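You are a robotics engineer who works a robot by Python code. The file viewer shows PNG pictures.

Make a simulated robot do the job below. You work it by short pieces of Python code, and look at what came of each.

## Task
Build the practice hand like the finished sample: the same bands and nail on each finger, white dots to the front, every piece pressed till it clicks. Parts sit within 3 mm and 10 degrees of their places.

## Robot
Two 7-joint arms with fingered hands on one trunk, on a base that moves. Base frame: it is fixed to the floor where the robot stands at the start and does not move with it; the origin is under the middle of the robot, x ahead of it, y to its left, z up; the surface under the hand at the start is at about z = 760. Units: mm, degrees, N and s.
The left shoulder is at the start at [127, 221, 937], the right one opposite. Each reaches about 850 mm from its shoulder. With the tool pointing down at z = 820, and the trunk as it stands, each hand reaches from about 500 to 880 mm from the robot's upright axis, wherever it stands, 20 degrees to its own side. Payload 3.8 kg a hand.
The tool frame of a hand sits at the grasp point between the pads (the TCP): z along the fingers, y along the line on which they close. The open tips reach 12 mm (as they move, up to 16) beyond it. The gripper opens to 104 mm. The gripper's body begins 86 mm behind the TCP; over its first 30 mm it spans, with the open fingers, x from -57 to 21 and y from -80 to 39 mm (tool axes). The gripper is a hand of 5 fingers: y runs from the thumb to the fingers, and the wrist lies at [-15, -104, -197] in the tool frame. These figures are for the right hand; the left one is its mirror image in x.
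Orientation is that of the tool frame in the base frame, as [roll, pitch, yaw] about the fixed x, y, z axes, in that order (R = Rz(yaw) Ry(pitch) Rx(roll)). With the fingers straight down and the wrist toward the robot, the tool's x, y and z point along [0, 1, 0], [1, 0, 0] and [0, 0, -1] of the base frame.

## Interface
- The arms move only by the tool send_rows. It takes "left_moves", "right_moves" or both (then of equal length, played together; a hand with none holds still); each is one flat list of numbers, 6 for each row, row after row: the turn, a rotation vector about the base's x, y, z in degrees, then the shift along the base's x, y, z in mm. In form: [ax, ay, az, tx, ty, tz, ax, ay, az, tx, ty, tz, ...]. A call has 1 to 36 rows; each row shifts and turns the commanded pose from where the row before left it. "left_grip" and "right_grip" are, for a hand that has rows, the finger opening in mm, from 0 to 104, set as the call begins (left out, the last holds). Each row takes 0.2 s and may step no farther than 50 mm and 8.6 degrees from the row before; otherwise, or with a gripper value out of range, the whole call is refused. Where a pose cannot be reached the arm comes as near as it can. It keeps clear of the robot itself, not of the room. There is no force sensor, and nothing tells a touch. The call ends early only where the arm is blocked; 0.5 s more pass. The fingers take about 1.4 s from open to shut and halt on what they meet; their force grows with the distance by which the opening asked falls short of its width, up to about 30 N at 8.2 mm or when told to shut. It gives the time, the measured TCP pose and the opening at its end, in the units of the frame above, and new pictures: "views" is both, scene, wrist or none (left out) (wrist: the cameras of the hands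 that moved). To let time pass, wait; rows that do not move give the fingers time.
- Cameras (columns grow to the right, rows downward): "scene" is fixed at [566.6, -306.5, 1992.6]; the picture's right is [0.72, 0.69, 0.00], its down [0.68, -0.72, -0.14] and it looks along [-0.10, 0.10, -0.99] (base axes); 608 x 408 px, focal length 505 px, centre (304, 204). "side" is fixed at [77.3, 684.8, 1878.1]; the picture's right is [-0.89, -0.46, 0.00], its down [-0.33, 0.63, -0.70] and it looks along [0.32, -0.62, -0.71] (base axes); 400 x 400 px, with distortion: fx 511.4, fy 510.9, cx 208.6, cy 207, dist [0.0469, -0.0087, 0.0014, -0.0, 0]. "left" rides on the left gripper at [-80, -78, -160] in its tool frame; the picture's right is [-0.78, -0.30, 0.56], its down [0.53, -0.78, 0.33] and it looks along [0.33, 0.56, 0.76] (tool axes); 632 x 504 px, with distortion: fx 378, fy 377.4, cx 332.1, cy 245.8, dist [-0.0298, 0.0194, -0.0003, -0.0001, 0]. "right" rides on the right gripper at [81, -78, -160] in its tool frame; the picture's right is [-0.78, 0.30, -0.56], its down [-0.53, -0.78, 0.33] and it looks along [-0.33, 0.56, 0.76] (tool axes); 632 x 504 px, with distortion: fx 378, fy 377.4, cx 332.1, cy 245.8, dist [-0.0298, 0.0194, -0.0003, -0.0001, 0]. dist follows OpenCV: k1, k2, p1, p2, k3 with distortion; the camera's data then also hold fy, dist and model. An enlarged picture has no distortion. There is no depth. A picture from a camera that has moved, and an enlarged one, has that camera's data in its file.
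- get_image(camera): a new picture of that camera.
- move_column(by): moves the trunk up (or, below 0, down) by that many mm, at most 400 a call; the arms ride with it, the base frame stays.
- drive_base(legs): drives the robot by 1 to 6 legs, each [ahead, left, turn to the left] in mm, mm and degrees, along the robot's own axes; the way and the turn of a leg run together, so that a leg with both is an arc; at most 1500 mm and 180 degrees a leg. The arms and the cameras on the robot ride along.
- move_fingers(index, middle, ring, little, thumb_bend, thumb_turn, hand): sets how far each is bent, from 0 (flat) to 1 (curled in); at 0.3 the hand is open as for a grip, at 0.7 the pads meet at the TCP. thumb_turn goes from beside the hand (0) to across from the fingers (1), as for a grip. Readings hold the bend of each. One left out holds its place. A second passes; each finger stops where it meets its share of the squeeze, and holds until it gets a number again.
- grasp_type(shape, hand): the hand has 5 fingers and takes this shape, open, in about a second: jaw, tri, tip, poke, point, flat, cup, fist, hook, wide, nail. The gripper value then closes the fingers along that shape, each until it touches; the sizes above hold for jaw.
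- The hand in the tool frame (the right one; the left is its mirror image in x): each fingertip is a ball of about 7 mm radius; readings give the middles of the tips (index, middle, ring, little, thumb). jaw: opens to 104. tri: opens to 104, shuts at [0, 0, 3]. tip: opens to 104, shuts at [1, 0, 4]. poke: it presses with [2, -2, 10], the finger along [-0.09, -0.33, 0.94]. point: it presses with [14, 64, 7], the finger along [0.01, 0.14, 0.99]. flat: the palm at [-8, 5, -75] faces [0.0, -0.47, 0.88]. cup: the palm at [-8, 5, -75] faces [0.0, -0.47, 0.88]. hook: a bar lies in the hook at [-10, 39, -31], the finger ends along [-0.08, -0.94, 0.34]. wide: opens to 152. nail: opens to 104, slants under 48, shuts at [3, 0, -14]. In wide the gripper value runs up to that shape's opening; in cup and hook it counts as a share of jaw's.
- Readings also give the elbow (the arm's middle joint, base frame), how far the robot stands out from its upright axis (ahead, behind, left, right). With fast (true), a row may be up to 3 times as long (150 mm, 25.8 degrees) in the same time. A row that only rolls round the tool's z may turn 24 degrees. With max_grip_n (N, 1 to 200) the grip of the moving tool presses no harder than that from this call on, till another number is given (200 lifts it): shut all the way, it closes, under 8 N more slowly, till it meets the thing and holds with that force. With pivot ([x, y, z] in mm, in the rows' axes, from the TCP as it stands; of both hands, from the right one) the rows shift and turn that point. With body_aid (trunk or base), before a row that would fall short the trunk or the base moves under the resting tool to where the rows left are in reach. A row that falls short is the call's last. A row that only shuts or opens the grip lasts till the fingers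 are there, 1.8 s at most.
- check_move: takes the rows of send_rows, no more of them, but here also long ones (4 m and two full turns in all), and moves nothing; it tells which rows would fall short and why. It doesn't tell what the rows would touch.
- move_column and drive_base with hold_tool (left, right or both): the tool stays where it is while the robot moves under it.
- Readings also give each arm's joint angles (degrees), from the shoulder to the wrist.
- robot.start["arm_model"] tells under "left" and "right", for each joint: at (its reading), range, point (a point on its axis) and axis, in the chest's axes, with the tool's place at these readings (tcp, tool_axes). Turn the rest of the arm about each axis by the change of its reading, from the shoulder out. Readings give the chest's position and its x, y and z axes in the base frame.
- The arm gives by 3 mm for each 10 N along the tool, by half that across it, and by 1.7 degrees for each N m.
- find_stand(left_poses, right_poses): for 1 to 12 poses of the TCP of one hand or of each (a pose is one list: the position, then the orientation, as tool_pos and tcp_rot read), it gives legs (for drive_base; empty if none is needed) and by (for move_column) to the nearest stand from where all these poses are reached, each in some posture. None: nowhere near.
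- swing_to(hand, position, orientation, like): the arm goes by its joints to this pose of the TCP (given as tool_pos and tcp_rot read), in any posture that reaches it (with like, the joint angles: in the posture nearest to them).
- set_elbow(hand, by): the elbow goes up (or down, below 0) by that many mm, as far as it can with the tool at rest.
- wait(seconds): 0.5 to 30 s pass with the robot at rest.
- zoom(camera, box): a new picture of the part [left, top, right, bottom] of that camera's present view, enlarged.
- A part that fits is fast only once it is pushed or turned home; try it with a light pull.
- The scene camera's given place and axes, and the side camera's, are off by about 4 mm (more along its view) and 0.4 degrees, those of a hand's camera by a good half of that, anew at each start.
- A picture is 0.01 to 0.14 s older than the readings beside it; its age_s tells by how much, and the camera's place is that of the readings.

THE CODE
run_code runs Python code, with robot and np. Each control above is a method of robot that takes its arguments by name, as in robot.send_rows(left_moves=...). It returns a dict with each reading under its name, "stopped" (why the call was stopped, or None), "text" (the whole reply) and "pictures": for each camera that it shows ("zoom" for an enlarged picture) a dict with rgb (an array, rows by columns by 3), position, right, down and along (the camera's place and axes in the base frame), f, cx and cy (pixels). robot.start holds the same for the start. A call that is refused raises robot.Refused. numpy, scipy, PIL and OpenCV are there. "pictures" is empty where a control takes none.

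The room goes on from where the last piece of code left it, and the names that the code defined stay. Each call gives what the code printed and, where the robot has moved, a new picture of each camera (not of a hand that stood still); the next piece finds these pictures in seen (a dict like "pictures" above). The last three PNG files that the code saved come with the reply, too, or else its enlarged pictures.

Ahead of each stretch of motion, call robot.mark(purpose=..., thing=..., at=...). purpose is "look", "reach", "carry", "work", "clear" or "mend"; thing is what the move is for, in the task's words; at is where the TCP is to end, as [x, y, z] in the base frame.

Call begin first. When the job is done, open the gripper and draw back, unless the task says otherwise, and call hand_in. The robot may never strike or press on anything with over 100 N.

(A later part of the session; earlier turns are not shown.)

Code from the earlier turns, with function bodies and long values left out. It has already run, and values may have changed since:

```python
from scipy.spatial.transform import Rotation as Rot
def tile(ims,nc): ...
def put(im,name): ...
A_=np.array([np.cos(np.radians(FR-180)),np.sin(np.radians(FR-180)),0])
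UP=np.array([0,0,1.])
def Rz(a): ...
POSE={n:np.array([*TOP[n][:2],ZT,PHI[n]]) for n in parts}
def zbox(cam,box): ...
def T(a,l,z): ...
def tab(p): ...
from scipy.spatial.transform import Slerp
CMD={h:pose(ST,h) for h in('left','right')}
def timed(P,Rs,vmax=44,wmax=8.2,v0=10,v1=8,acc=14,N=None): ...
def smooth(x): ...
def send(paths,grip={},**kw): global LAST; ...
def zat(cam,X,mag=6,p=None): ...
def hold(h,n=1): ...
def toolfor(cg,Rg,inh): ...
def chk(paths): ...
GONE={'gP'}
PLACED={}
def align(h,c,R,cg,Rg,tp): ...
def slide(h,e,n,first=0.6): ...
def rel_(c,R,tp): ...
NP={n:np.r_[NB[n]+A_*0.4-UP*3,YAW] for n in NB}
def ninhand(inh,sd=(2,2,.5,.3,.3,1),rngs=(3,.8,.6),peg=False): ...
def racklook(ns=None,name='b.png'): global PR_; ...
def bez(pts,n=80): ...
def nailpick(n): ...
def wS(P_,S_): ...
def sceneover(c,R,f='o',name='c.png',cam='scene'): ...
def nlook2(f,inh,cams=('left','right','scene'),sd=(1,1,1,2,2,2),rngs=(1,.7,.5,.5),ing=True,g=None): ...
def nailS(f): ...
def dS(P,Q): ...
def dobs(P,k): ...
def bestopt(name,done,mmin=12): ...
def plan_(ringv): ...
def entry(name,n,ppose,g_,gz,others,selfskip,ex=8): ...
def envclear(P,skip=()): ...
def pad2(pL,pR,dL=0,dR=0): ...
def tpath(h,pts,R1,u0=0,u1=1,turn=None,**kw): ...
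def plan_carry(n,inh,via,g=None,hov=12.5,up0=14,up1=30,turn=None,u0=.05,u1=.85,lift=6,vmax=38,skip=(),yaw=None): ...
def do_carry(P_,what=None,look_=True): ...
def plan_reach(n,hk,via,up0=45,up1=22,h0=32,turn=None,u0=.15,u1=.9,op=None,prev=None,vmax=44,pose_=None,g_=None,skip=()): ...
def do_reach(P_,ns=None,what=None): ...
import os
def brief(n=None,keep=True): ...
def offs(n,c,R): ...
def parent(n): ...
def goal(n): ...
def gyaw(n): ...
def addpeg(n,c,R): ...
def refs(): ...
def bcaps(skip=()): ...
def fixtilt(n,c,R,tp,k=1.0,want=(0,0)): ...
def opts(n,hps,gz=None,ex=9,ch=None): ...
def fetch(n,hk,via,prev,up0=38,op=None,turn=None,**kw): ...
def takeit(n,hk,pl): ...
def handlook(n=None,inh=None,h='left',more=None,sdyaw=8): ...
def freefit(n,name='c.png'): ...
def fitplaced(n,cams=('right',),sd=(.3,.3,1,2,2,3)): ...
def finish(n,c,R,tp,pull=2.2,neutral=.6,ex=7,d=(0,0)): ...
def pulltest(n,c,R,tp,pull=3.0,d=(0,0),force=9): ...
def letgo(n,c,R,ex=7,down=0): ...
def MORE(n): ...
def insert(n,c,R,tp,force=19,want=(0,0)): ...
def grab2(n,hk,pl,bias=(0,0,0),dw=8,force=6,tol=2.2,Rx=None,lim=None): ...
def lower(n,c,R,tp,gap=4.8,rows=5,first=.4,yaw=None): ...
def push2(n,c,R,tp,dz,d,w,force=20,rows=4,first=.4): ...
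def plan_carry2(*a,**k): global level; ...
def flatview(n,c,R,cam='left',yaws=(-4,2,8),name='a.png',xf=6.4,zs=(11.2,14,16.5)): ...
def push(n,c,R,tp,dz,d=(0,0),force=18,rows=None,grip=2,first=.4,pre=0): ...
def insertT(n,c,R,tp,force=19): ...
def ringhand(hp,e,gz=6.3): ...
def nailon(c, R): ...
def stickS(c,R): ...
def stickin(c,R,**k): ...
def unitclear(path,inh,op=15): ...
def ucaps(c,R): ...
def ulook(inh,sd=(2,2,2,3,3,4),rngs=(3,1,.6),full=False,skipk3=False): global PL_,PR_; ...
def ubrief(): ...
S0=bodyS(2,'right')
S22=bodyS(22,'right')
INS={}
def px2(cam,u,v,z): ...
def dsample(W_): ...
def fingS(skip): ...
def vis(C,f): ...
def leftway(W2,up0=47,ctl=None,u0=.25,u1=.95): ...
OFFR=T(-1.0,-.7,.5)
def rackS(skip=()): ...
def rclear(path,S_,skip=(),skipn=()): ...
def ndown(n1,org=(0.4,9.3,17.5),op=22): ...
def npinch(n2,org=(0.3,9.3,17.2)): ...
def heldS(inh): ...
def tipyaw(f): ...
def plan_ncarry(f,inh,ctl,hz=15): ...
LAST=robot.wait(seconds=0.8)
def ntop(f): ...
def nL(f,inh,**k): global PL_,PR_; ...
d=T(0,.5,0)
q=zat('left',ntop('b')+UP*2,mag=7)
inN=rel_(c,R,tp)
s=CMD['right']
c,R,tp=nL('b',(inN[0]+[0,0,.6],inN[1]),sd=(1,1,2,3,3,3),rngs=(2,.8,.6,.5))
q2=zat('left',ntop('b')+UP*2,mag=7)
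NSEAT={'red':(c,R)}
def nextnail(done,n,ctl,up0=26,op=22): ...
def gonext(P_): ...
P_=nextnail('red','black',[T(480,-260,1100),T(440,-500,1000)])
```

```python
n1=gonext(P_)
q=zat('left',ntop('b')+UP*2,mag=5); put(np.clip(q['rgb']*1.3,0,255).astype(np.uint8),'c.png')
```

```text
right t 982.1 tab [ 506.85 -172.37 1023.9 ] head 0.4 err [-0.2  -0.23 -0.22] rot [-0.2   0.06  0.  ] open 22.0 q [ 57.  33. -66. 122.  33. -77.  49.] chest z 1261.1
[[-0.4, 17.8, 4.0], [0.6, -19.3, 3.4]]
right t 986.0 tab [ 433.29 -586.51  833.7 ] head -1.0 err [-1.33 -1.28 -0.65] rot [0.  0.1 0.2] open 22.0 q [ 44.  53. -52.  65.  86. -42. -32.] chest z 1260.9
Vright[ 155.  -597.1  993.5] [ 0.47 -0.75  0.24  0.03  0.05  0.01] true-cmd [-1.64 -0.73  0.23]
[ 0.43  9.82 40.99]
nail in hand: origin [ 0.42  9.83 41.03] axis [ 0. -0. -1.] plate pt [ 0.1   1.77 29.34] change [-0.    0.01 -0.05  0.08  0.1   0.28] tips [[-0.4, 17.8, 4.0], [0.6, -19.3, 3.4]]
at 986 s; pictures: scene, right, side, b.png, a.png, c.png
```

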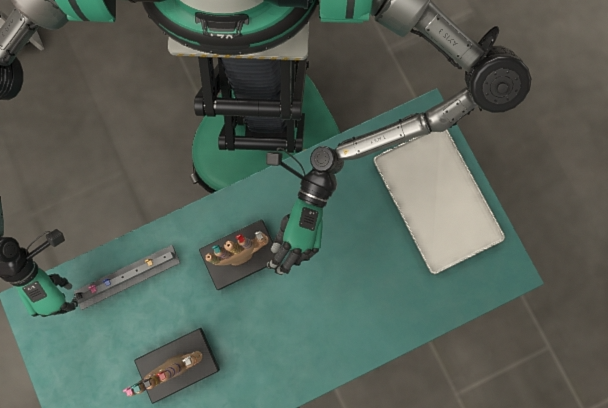

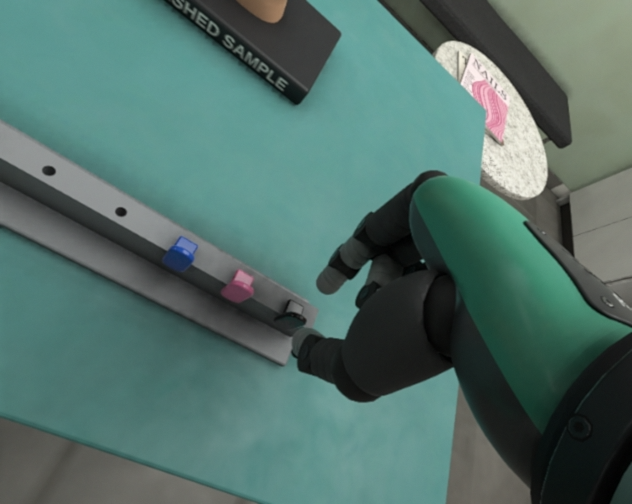

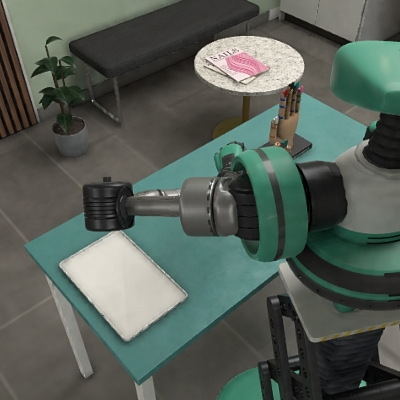

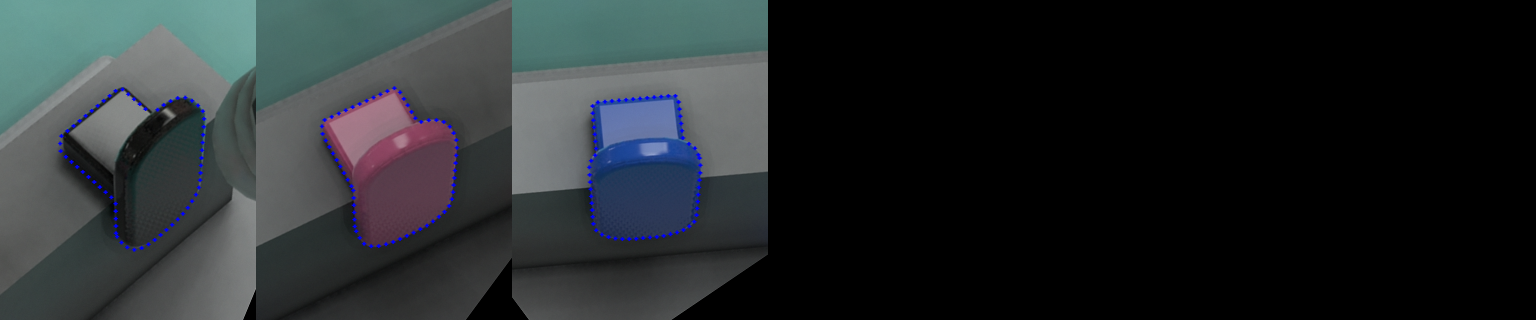

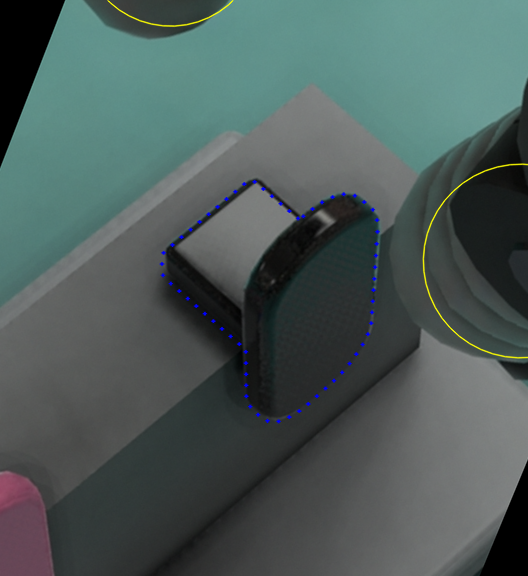

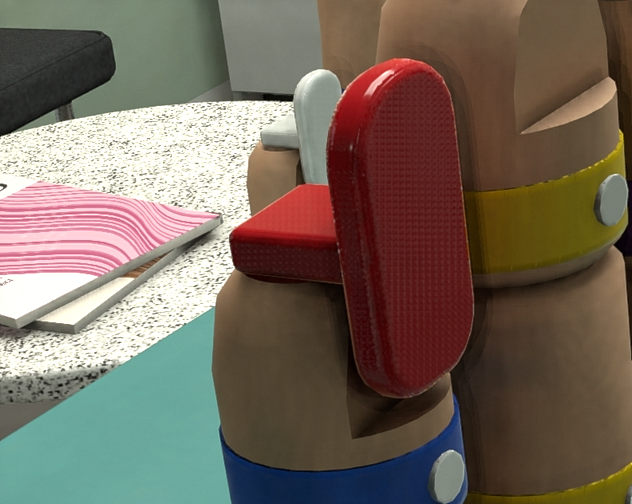

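```python
n2,im2=ndown(n1,org=(0.4,9.3,17.1),op=None); put(im2,'a.png')
tp=racklook(name='b.png'); os.remove('b.png'); print(rel_(NP['black'][:3],Rz(NP['black'][3]),tp)[0])
```

```text
[  0.52   0.03 -23.93] 3
right t 987.1 tab [ 433.46 -585.27  810.4 ] head -1.0 err [-1.69 -0.07 -0.02] rot [0.  0.1 0.2] open 22.0 q [ 43.  50. -52.  61.  87. -40. -35.] chest z 1260.9
nail in hand: origin [-0.05  9.19 17.81] axis [ 0.01 -0.   -1.  ] plate pt [-0.18  1.09  6.15] change [ 0.13  0.45 -0.71  0.34  0.19 -0.92] tips [[-0.4, 17.8, 4.0], [0.6, -19.3, 3.4]]
Vright[ 157.1 -596.9  970.2] [ 0.4   0.08 -0.18  0.    0.    0.01] true-cmd [-1.39 -0.45  0.96]
[-0.06  9.3  18.19]
at 987 s; pictures: scene, right, side, a.png
```

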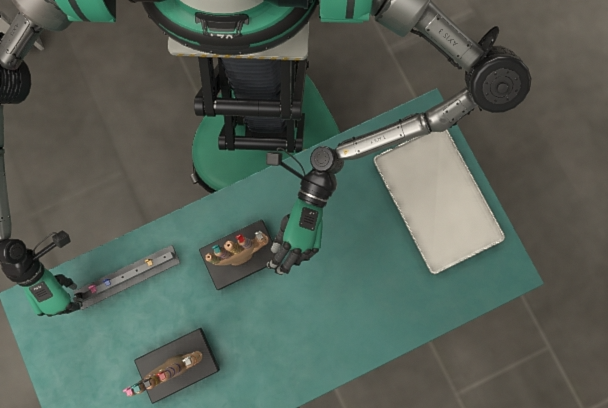

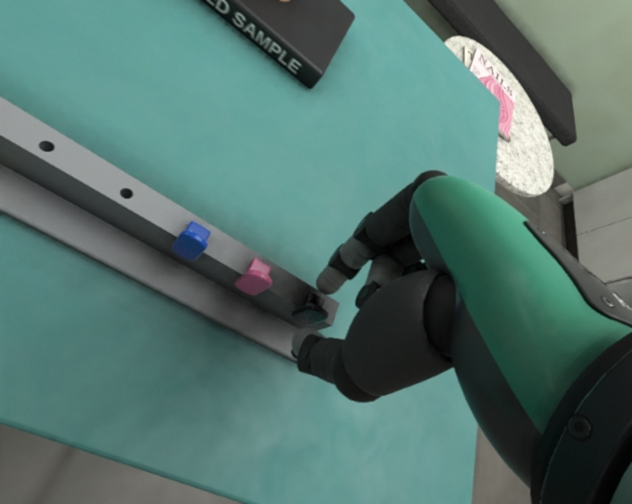

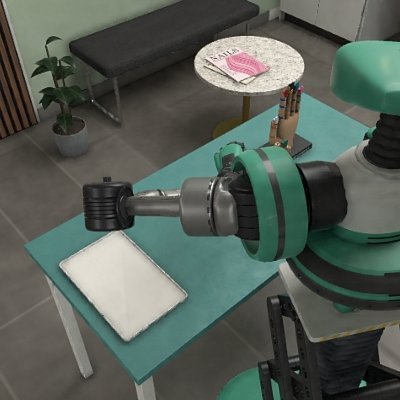

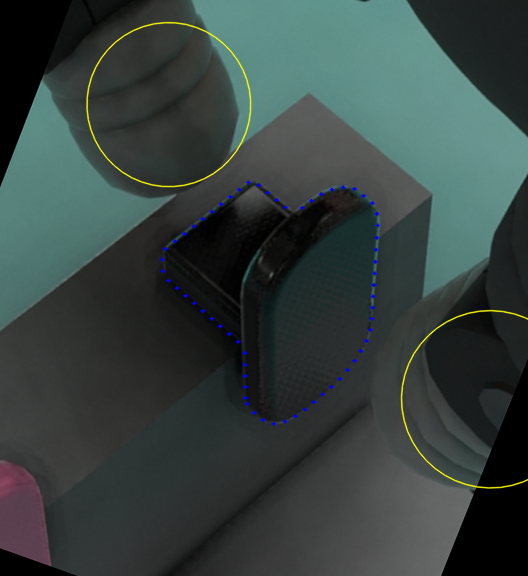

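```python
n2=(np.array([-.05,9.25,18.05]),n2[1])
n3,im3=npinch(n2,org=(0.4,9.7,17.2)); qh=zbox('right',[285,272,345,320]); put(np.clip(tile([im3,qh['rgb']],2)*1.9,0,255).astype(np.uint8),'a.png')
```

```text
trim [-0.46 -0.44 -0.85]
right t 987.6 tab [ 434.07 -587.17  810.3 ] head -1.1 err [-0.61 -1.53  0.73] rot [ 0.  -0.   0.1] open 22.0 q [ 43.  50. -52.  60.  87. -40. -36.] chest z 1260.9
right t 989.7 tab [ 433.55 -586.08  809.8 ] head -1.0 err [-1.13 -0.45  0.23] rot [-0.1  0.   0.2] open 0.2 q [ 43.  50. -52.  60.  87. -40. -36.] chest z 1260.9
nail in hand: origin [ 0.88  8.37 17.29] axis [ 0.03  0.   -1.  ] plate pt [1.14 0.36 5.57] change [ 1.31 -0.51 -0.08  1.03 -0.46 -1.24] tips [[0.9, 10.0, 4.7], [-0.2, -8.2, 4.1]]
[0.65, 0.99, 1.0, 1.0, 0.69, 1.0]
at 990 s; pictures: scene, right, side, a.png
```

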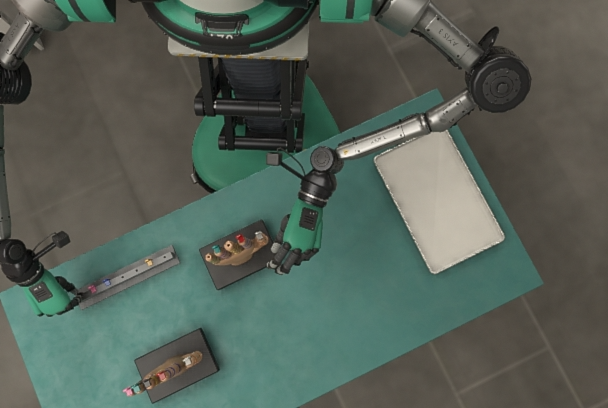

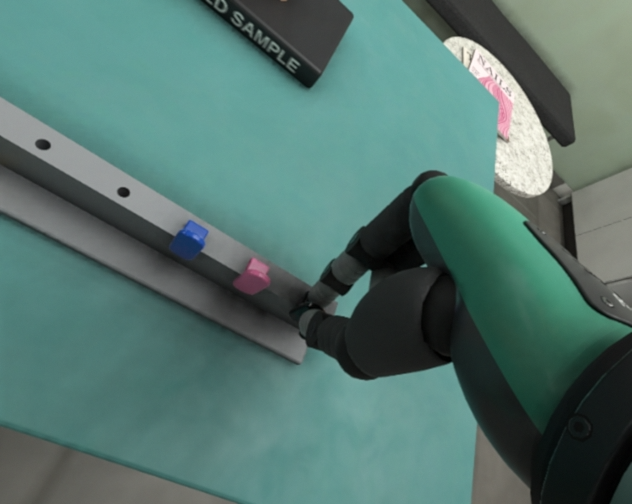

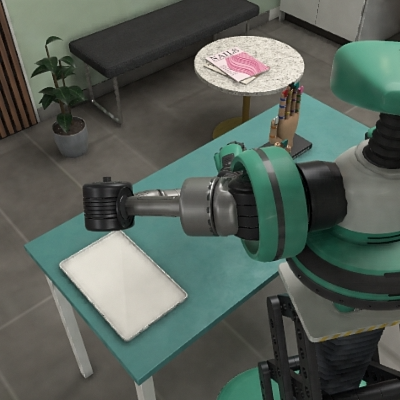

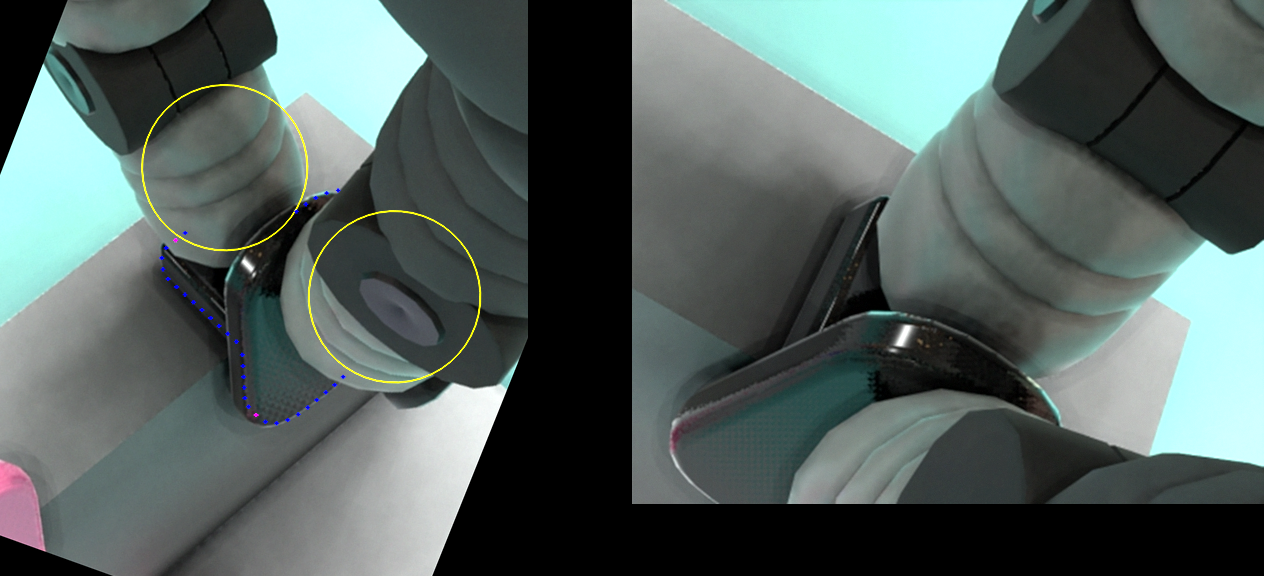

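```python
robot.mark(purpose='carry',thing='black nail to the middle finger',at=[float(x) for x in INS['y'][0]])
s=CMD['right']; send({'right':hold('right',2)+[(s[0]+UP*z+T(a_,0,0),s[1]) for z,a_ in((1.5,0),(4,0),(7.5,0),(12,0),(18,0),(23,0))]}); GONE.add('black')
n5,im5=ninhand((n3[0]+[.5,0,0],Rot.from_euler('x',4,degrees=True).as_matrix()@n3[1]),sd=(2,2,.7,5,5,5),peg=True); qh=zbox('right',[285,272,345,320]); put(np.clip(tile([im5,qh['rgb']],2)*1.9,0,255).astype(np.uint8),'a.png'); print(LAST['right_bend'])
```

```text
right t 991.7 tab [ 433.86 -586.61  831.8 ] head -1.1 err [-0.83 -0.97 -0.77] rot [-0.2  0.1  0.1] open 0.2 q [ 45.  53. -54.  65.  87. -42. -32.] chest z 1259.9
nail in hand: origin [ 1.4   8.27 17.59] axis [ 0.11  0.06 -0.99] plate pt [2.24 0.98 5.43] change [ 0.09 -0.03 -0.31  4.75  0.5   2.71] tips [[0.4, 7.2, 3.1], [-0.2, -6.9, 2.6]]
[0.68, 0.99, 1.0, 1.0, 0.71, 1.0]
at 992 s; pictures: scene, right, side, a.png
```

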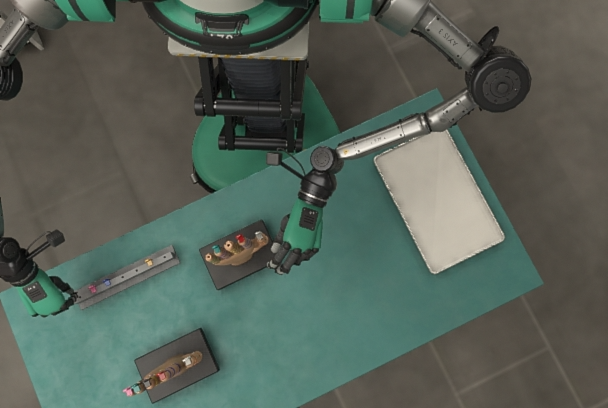

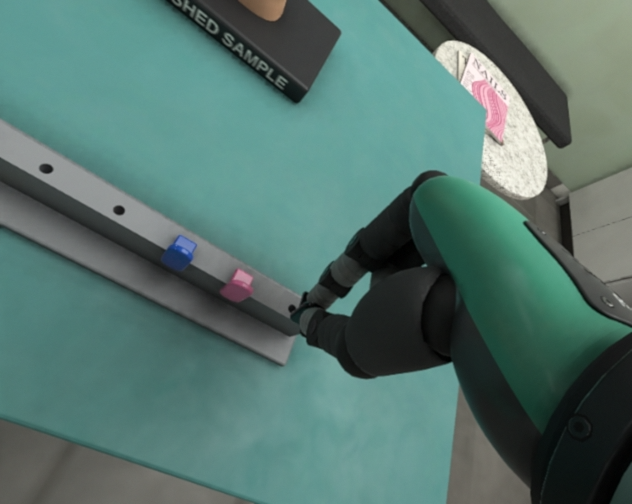

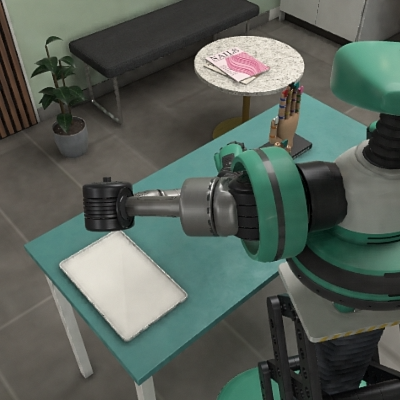

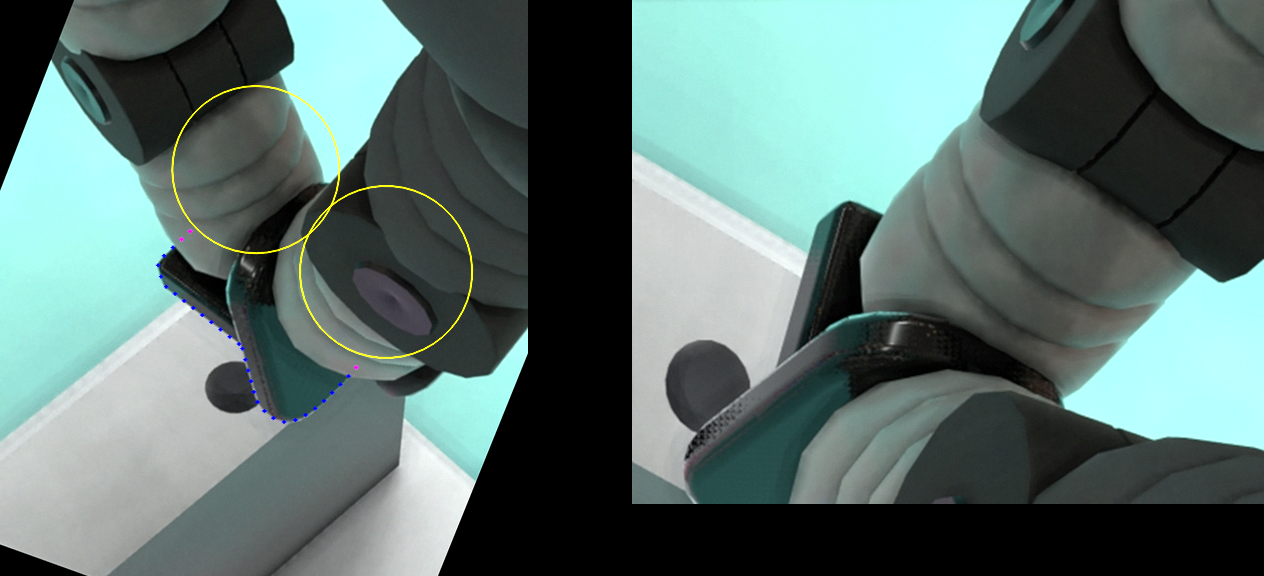

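```python
LAST=robot.wait(seconds=0.8)
n6,im6=ninhand(n5,sd=(2,2,.7,5,5,5),peg=True,rngs=(1.5,.8,.6)); qh2=zbox('right',[285,272,345,320]); put(np.clip(tile([qh['rgb'],qh2['rgb']],2)*1.8,0,255).astype(np.uint8),'a.png')
OFFR=T(-2.2,-.8,.4)
path,ok=plan_ncarry('y',n6,[T(495,-480,900),T(470,-300,1090),T(500,-205,1095)],hz=16)
```

```text
nail in hand: origin [ 1.27  8.43 17.9 ] axis [ 0.11  0.07 -0.99] plate pt [2.19 1.25 5.68] change [-0.18  0.11 -0.31  0.25 -0.49 -0.1 ] tips [[0.4, 7.2, 3.1], [-0.2, -6.9, 2.6]]
[[444.0, -582.0, 823.0], [448.0, -574.0, 835.0], [453.0, -559.0, 848.0], [459.0, -539.0, 865.0], [465.0, -514.0, 883.0], [470.0, -489.0, 901.0], [475.0, -463.0, 919.0], [479.0, -437.0, 937.0], [483.0, -411.0, 955.0], [487.0, -385.0, 973.0], [490.0, -359.0, 990.0], [493.0, -332.0, 1007.0], [497.0, -305.0, 1023.0], [500.0, -277.0, 1038.0], [504.0, -253.0, 1049.0], [507.0, -231.0, 1057.0], [511.0, -212.0, 1061.0], [514.0, -199.0, 1056.0], [515.0, -195.0, 1046.0], [515.0, -195.0, 1039.0]]
['22rack', '20rack', '22rack', '34rack', '53rack', '72rack', '94rack', '99rim', '99rim', '99rim', '99rim', '80gT', '59gT', '47teal', '25teal', '19teal', '20teal', '19teal', '13yT', '6yT']
([51.0, 32.0, -52.0, 120.0, 41.0, -82.0, 42.0], [-8.0, -435.0, 1106.0])
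at 992 s; pictures: scene, side, a.png
```

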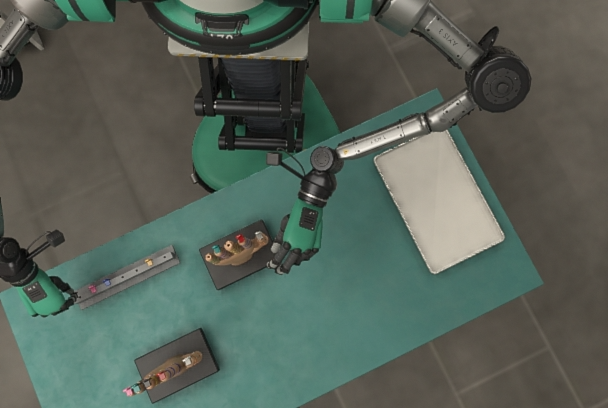

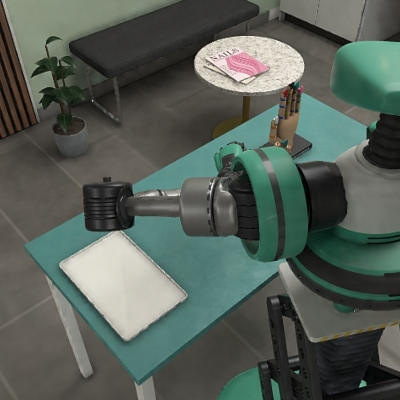

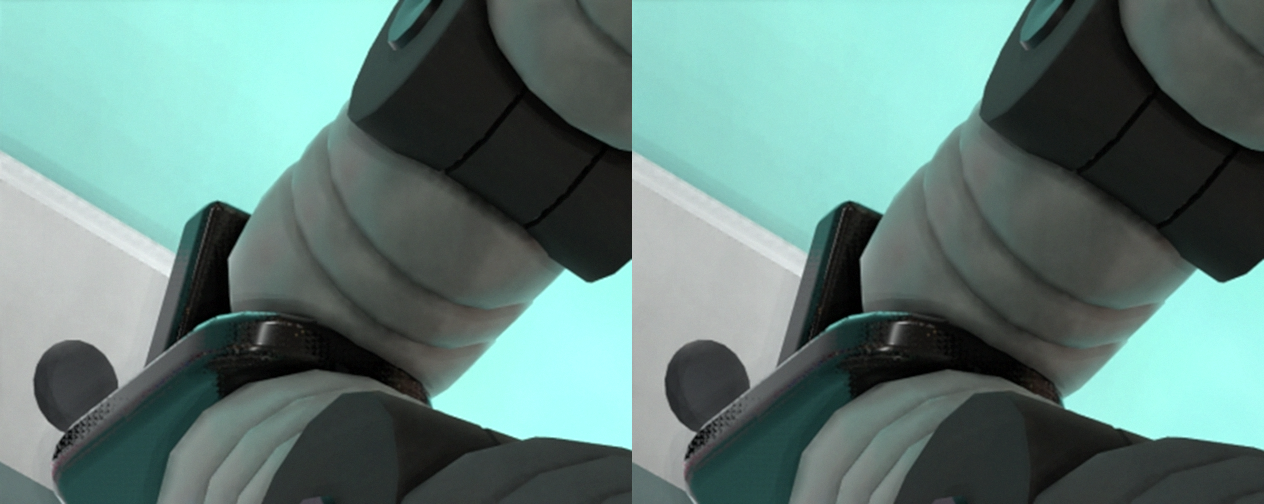

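```python
assert ok
send(dict(right=path))
n8,im8=ninhand(n6,sd=(2,2,.7,5,5,5),peg=True,rngs=(2,.8,.6))
c,R,tp=nL('y',n8,sd=(1.5,1.5,1.5,4,4,4),rngs=(2.5,.8,.6,.5),gain=1.6)
```

```text
right t 996.9 tab [ 503.85 -198.95 1055.1 ] head -2.3 err [-1.65 -0.97 -0.64] rot [-0.09  0.02  0.3 ] open 0.2 q [ 61.  37. -60. 120.  46. -77.  48.] chest z 1259.8
nail in hand: origin [ 1.31  8.34 18.14] axis [ 0.14  0.1  -0.98] plate pt [2.59 1.52 5.75] change [ 0.07 -0.07 -0.24  1.54 -1.75  0.01] tips [[0.9, 7.3, 4.8], [-0.2, -6.9, 2.6]]
Vright[ 343.7 -272.5 1217.9] [-0.72  1.43 -1.02 -0.01  0.12  0.13]
Vleft[ 375.4 -199.1 1072.1] [ 0.51  1.73  0.46  0.01 -0.   -0.11]
>> nail off tip top [-0.59 -0.11 16.11] peg end [-0.65 -0.31  8.61] turn [-1.54  0.43  1.48] vs in-hand [-0.26 -0.   -0.19 -0.09  1.22  0.68] true-cmd [-2.76 -1.38  0.73] tips [[0.9, 7.3, 4.8], [-0.2, -6.9, 2.6]]
at 997 s; pictures: scene, right, side, b.png
```

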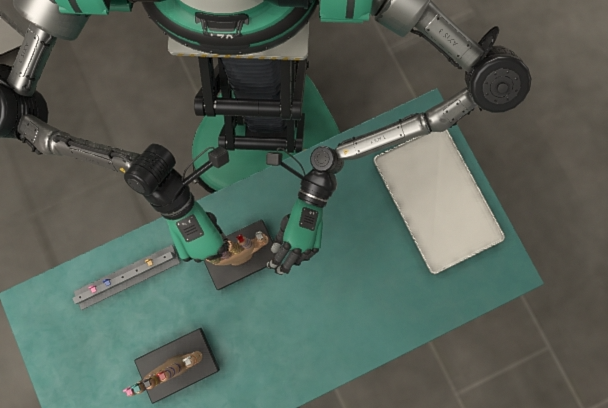

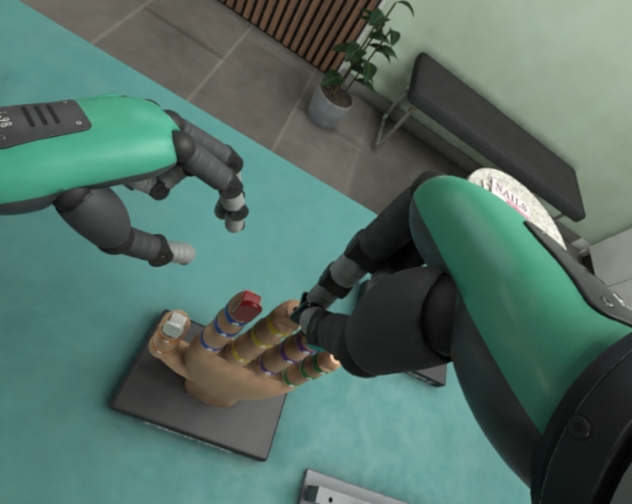

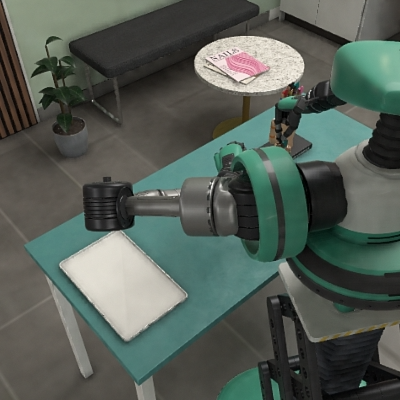

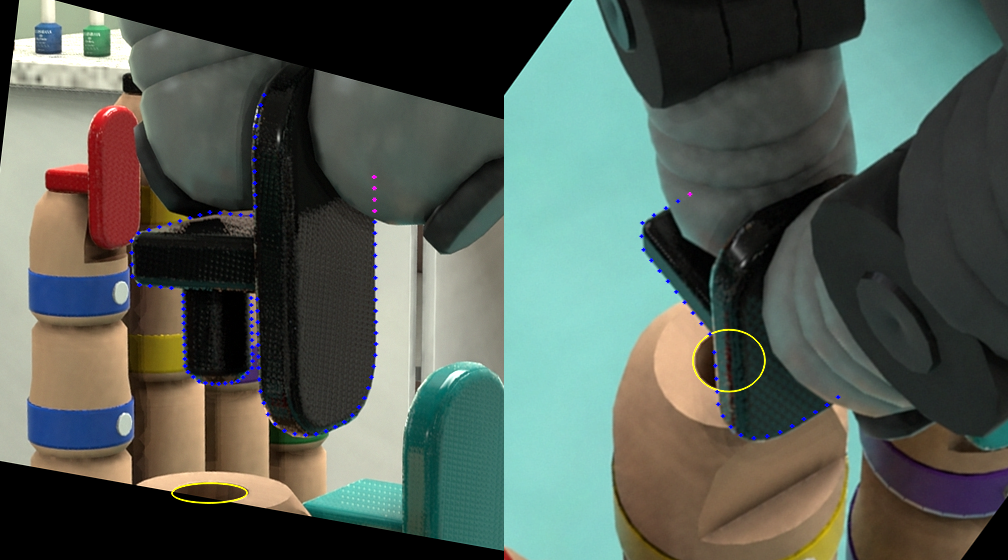

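```python
robot.mark(purpose='work',thing='black nail (press till it clicks)',at=[float(x) for x in tp[0]+ntop('y')-c])
inN=rel_(c,R,tp); Rg_=Rot.from_rotvec(np.radians(T(-.5,0,0))).as_matrix()@Rz(POSE['yT'][3]+.3)
ts=toolfor(ntop('y')-UP*2,Rg_,inN); print(envclear(wS(ts,S0),('yT',)),envclear(wS(ts,S22),('yT',)))
e_=align('right',c,R,ntop('y')+UP*8.6-A_*0.3,Rg_,tp); print(tab(e_[0]-CMD['right'][0]))
send(dict(right=slide('right',e_,4,0.5))); c,R,tp=nL('y',inN,gain=1.6)
```

```text
(np.float64(10.204909287345554), 'teal') (np.float64(15.167497636115407), 'teal')
[ 0.1   0.   -7.64]
right t 998.1 tab [ 503.77 -199.3  1046.8 ] head -3.6 err [-1.83 -1.32 -1.31] rot [-0.06 -0.09  0.21] open 0.2 q [ 59.  38. -60. 121.  44. -76.  50.] chest z 1259.7
Vleft[ 375.4 -199.1 1072. ] [ 0.48  1.67  0.42  0.01 -0.01 -0.1 ]
Vright[ 342.4 -272.7 1209.2] [ 0.09  0.57 -1.4   0.04  0.07  0.09]
>> nail off tip top [-0.95  0.39  7.98] peg end [-1.05  0.47  0.48] turn [ 0.57  0.79 -0.83] vs in-hand [-0.08 -0.08 -0.1  -1.05 -0.82 -1.05] true-cmd [-3.51 -1.07  0.2 ] tips [[0.9, 7.3, 4.8], [0.6, -7.2, 2.5]]
at 998 s; pictures: scene, right, side, b.png
```

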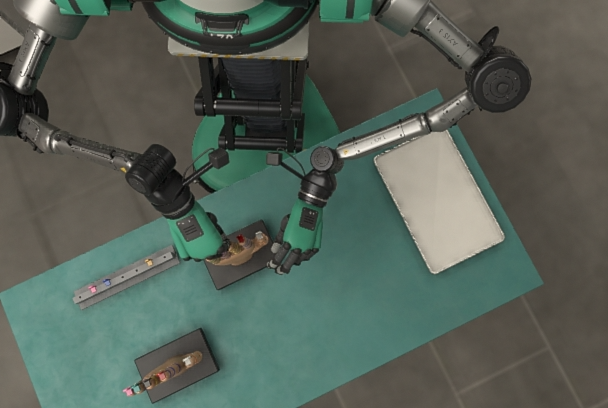

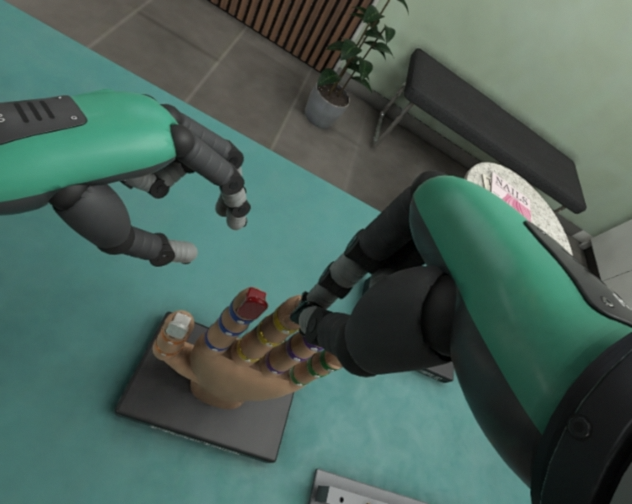

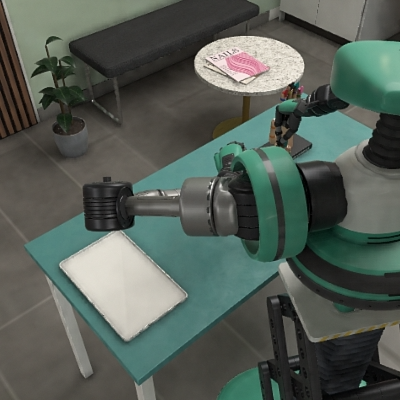

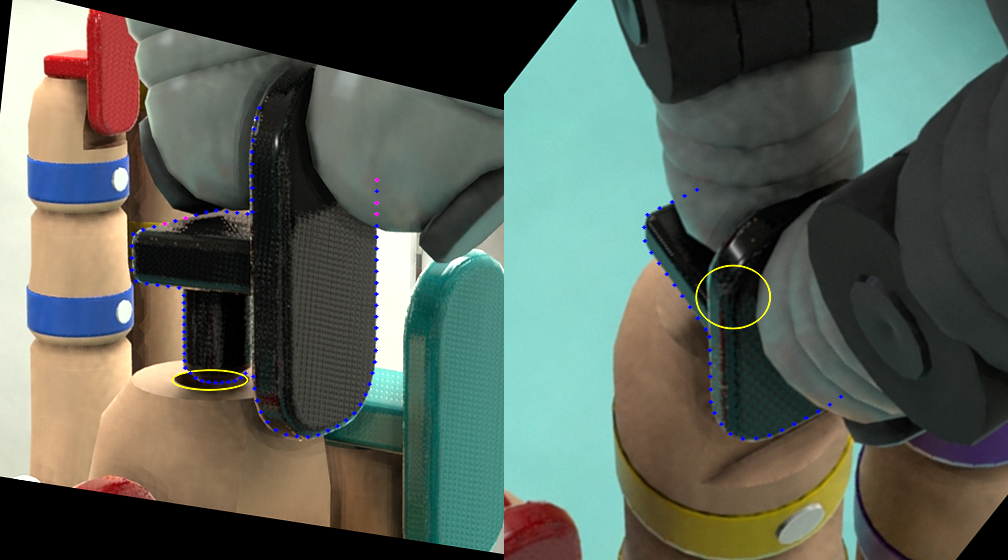

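```python
inN=rel_(c,R,tp); s=CMD['right']; d=T(.9,-.3,0)
send(dict(right=[(s[0]+d+UP*z_,s[1]) for z_ in(0,-.3,-1.7,-3.3)])); c,R,tp=nL('y',inN,gain=1.6)
```

```text
right t 999.2 tab [ 503.38 -199.12 1044.2 ] head -3.5 err [-3.12 -0.85 -0.61] rot [-0.06 -0.09  0.31] open 0.2 q [ 59.  37. -61. 120.  44. -75.  50.] chest z 1259.7
Vleft[ 375.3 -199.1 1072. ] [ 0.47  1.67  0.46  0.01 -0.02 -0.1 ]
Vright[ 342.7 -273.2 1206.3] [ 0.07  0.13 -0.9  -0.01  0.01  0.01]
>> nail off tip top [0.2  0.16 4.86] peg end [ 0.05  0.24 -2.64] turn [ 0.59  1.18 -0.91] vs in-hand [ 0.11  0.03 -0.1  -0.01 -0.43 -0.11] true-cmd [-3.15 -0.97  0.48] tips [[0.9, 7.3, 4.8], [0.6, -7.2, 2.5]]
at 999 s; pictures: scene, right, side, b.png
```

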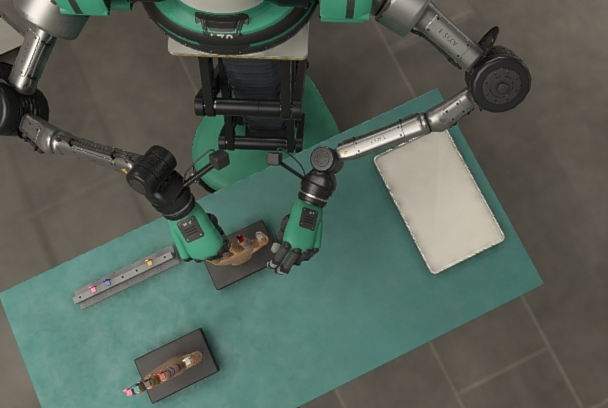

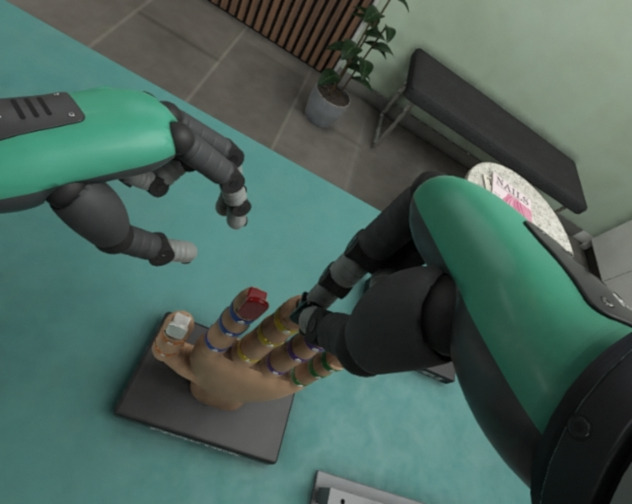

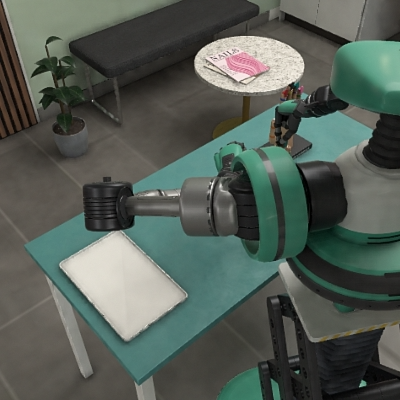

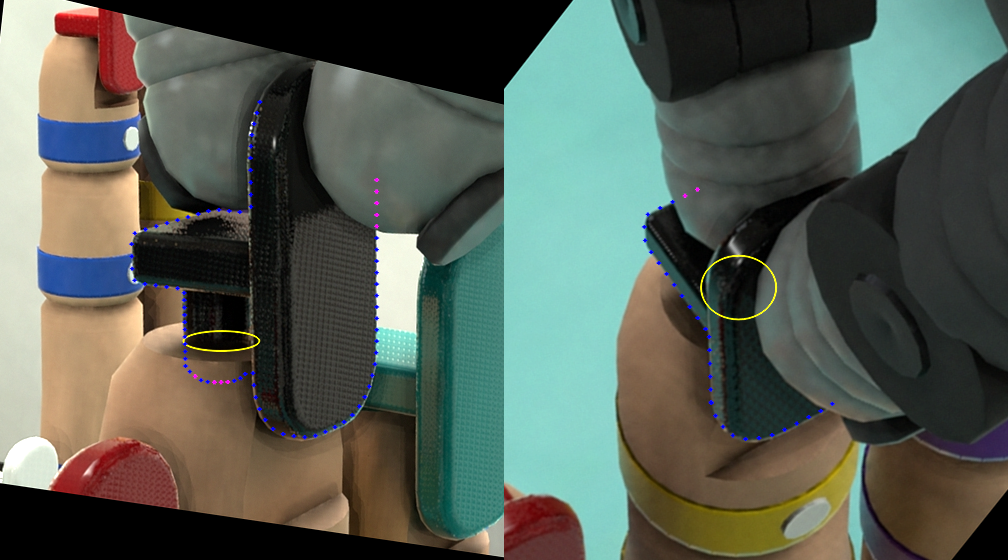

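```python
inN=rel_(c,R,tp); s=CMD['right']; d=T(-.2,-.2,0)
send(dict(right=[(s[0]+d+UP*z_,s[1]) for z_ in(-1.5,-3.3,-5.2,-7,-8.7)])); c,R,tp=nL('y',(inN[0]-[0,0,.4],inN[1]),sd=(1,1,2,3,3,3),rngs=(2,.8,.6,.5),gain=1.6,peg=False)
q=zat('left',ntop('y')+UP*2,mag=7); put(np.clip(q['rgb']*1.5,0,255).astype(np.uint8),'a.png'); print(rel_(c,R,tp)[0])
```

```text
right t 1000.4 tab [ 505.17 -199.62 1038.1 ] head -3.7 err [-1.13 -1.15  1.99] rot [ 0.04 -0.2   0.09] open 0.2 q [ 58.  38. -61. 120.  43. -74.  50.] chest z 1259.8
Vleft[ 374.9 -198.7 1072.2] [ 0.55  1.87  0.33  0.07 -0.04 -0.09]
Vright[ 343.  -274.7 1200.4] [-1.34  0.57 -1.56  0.07  0.08  0.11]
>> nail off tip top [ 0.68 -0.   -0.17] peg end [ 0.57  0.22 -7.66] turn [ 1.69  0.87 -0.77] vs in-hand [ 0.09 -0.12  0.37 -1.1   0.01  0.2 ] true-cmd [-2.44 -0.99  3.34] tips [[0.9, 7.3, 4.8], [0.6, -7.2, 2.5]]
[ 1.48  8.47 17.8 ]
at 1000 s; pictures: scene, right, side, b.png, a.png
```

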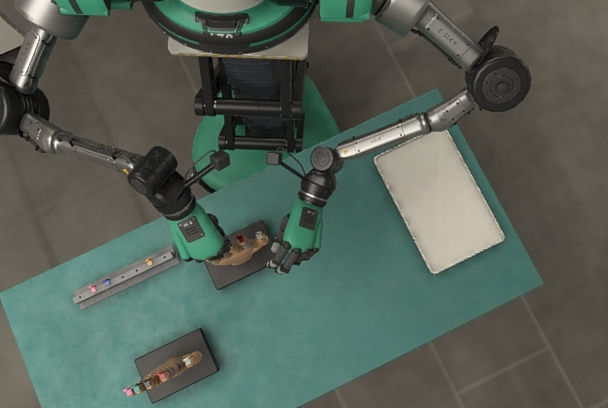

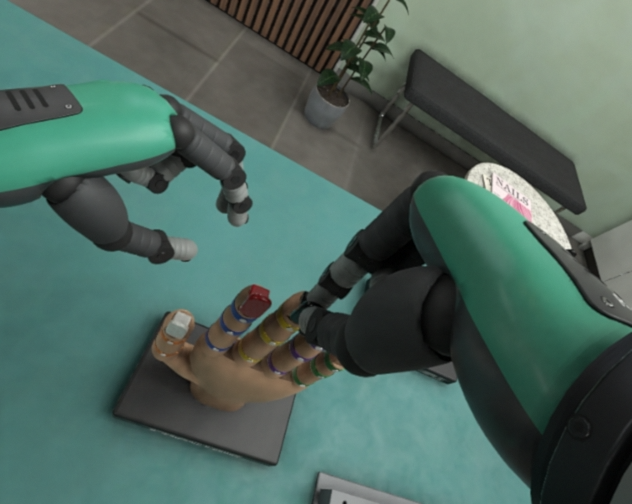

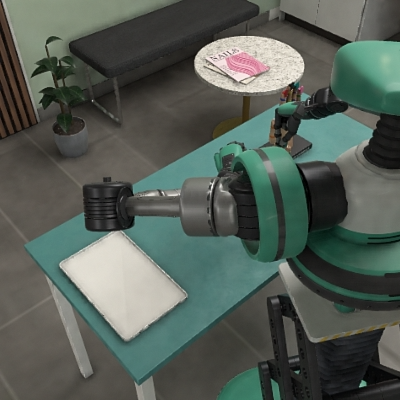

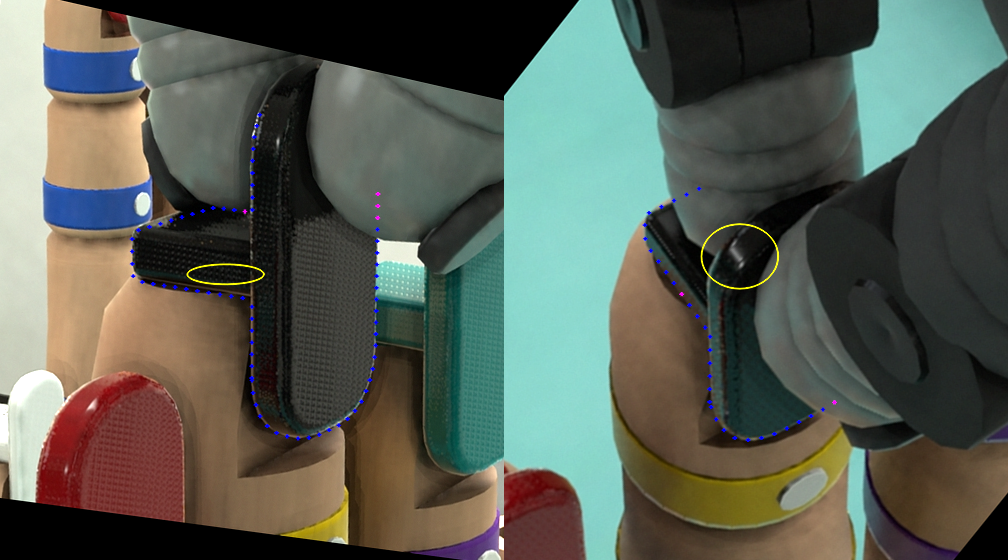

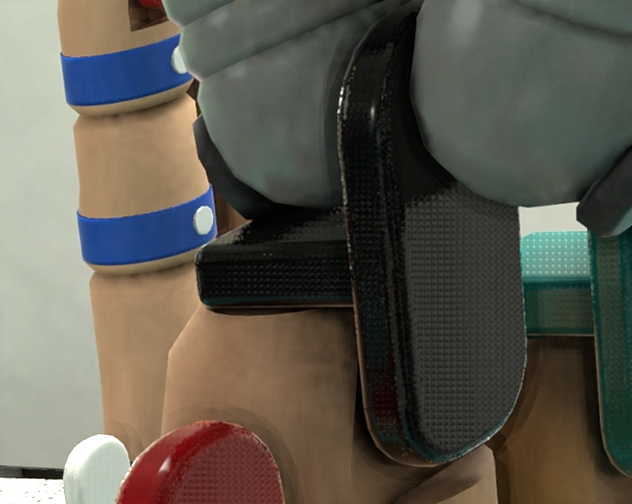

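```python
inN=rel_(c,R,tp); s=CMD['right']
send(dict(right=[(s[0]+T(a_,0,z_),s[1]) for a_,z_ in((-.4,-1.8),(-.7,-3.5),(-.7,-3.5),(-.5,-.4),(-.3,2.2),(-.2,4.3))])); c,R,tp=nL('y',(inN[0]+[0,0,.3],inN[1]),sd=(1,1,2,3,3,3),rngs=(2,.8,.6,.5),gain=1.6,peg=False)
q2=zat('left',ntop('y')+UP*2,mag=7); put(np.clip(tile([q['rgb'],q2['rgb']],2)*1.5,0,255).astype(np.uint8),'a.png'); os.remove('b.png')
OFFR=T(-1.2,-.7,.5); NSEAT['black']=(c,R)
P_=nextnail('black','pink',[T(480,-280,1105),T(440,-480,1000)])
```

```text
right t 1001.9 tab [ 504.58 -199.74 1038.6 ] head -3.7 err [-1.52 -1.27 -1.81] rot [ 0.04 -0.1   0.11] open 0.2 q [ 58.  38. -61. 120.  44. -75.  50.] chest z 1259.7
Vright[ 342.7 -273.7 1202.1] [-0.65  0.73 -0.21  0.12  0.05  0.08]
Vleft[ 375.3 -199.1 1072.1] [ 0.6   1.87  0.34  0.05 -0.05 -0.1 ]
>> nail off tip top [ 0.26 -0.21 -0.21] peg end [ 0.2  -0.04 -7.71] turn [ 1.25  0.42 -0.69] vs in-hand [-0.16 -0.06 -0.28  0.42  0.7   0.14] true-cmd [-2.78 -1.3  -0.38] tips [[0.9, 7.3, 4.8], [0.6, -7.2, 2.5]]
[[506.0, -198.0, 1052.0], [506.0, -200.0, 1071.0], [499.0, -224.0, 1081.0], [490.0, -259.0, 1076.0], [481.0, -298.0, 1064.0], [473.0, -334.0, 1047.0], [466.0, -370.0, 1028.0], [459.0, -404.0, 1006.0], [453.0, -437.0, 982.0], [447.0, -468.0, 956.0], [442.0, -496.0, 928.0], [439.0, -518.0, 902.0], [436.0, -534.0, 880.0], [435.0, -544.0, 860.0], [435.0, -549.0, 845.0], [434.0, -550.0, 835.0]]
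['9black', '16black', '30black', '43teal', '55teal', '81teal', '99rim', '99rim', '99rim', '99rim', '99rim', '84rack', '62rack', '42rack', '28rack', '19rack']
at 1002 s; pictures: scene, side, a.png
```

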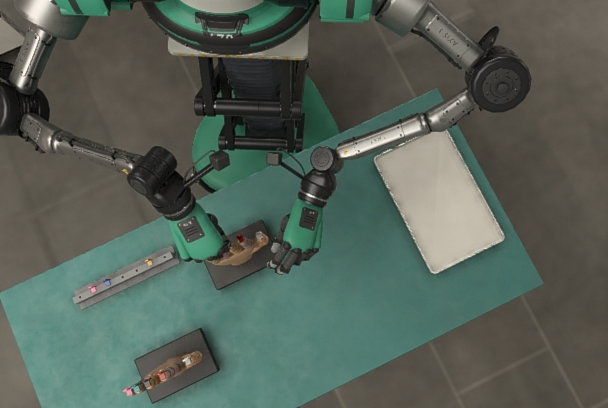

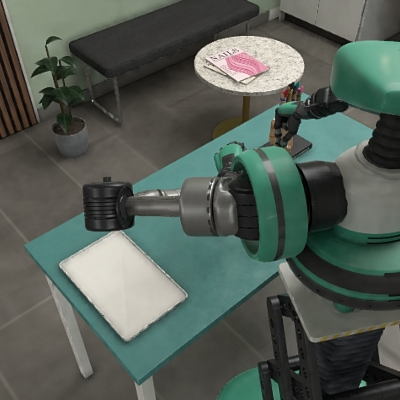

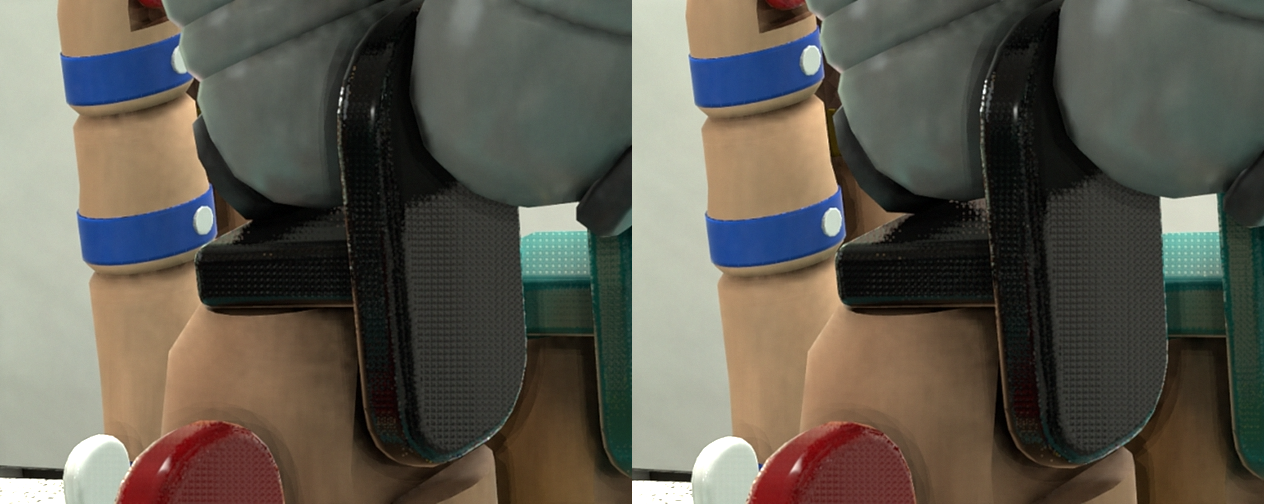

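```python
n1=gonext(P_); os.remove('b.png')
q=zat('left',ntop('y')-UP*2,mag=3.5); put(np.clip(q['rgb']*1.2,0,255).astype(np.uint8),'c.png')
```

```text
right t 1003.6 tab [ 504.71 -199.8  1038.9 ] head -3.7 err [-1.4  -1.33 -1.51] rot [ 0.04 -0.1   0.11] open 24.4 q [ 58.  38. -61. 120.  44. -75.  49.] chest z 1259.8
[[0.0, 19.1, 3.6], [-0.8, -19.5, 2.7]]
right t 1007.3 tab [ 432.39 -550.18  833.2 ] head -0.2 err [-2.11 -0.55 -1.98] rot [-0.1  -0.2   0.12] open 24.5 q [ 42.  56. -54.  75.  81. -40. -23.] chest z 1259.6
Vright[ 164.7 -564.5  994.6] [-0.16 -0.79  0.05  0.02  0.04  0.03] true-cmd [-2.01 -1.04  0.99]
[ 0.95  9.73 41.54]
nail in hand: origin [ 0.94  9.73 41.48] axis [-0.01  0.01 -1.  ] plate pt [ 0.93  1.79 29.71] change [-0.01  0.01  0.06 -0.16 -0.14 -0.26] tips [[0.0, 19.1, 3.6], [-0.8, -19.5, 2.7]]
at 1007 s; pictures: scene, right, side, a.png, c.png
```

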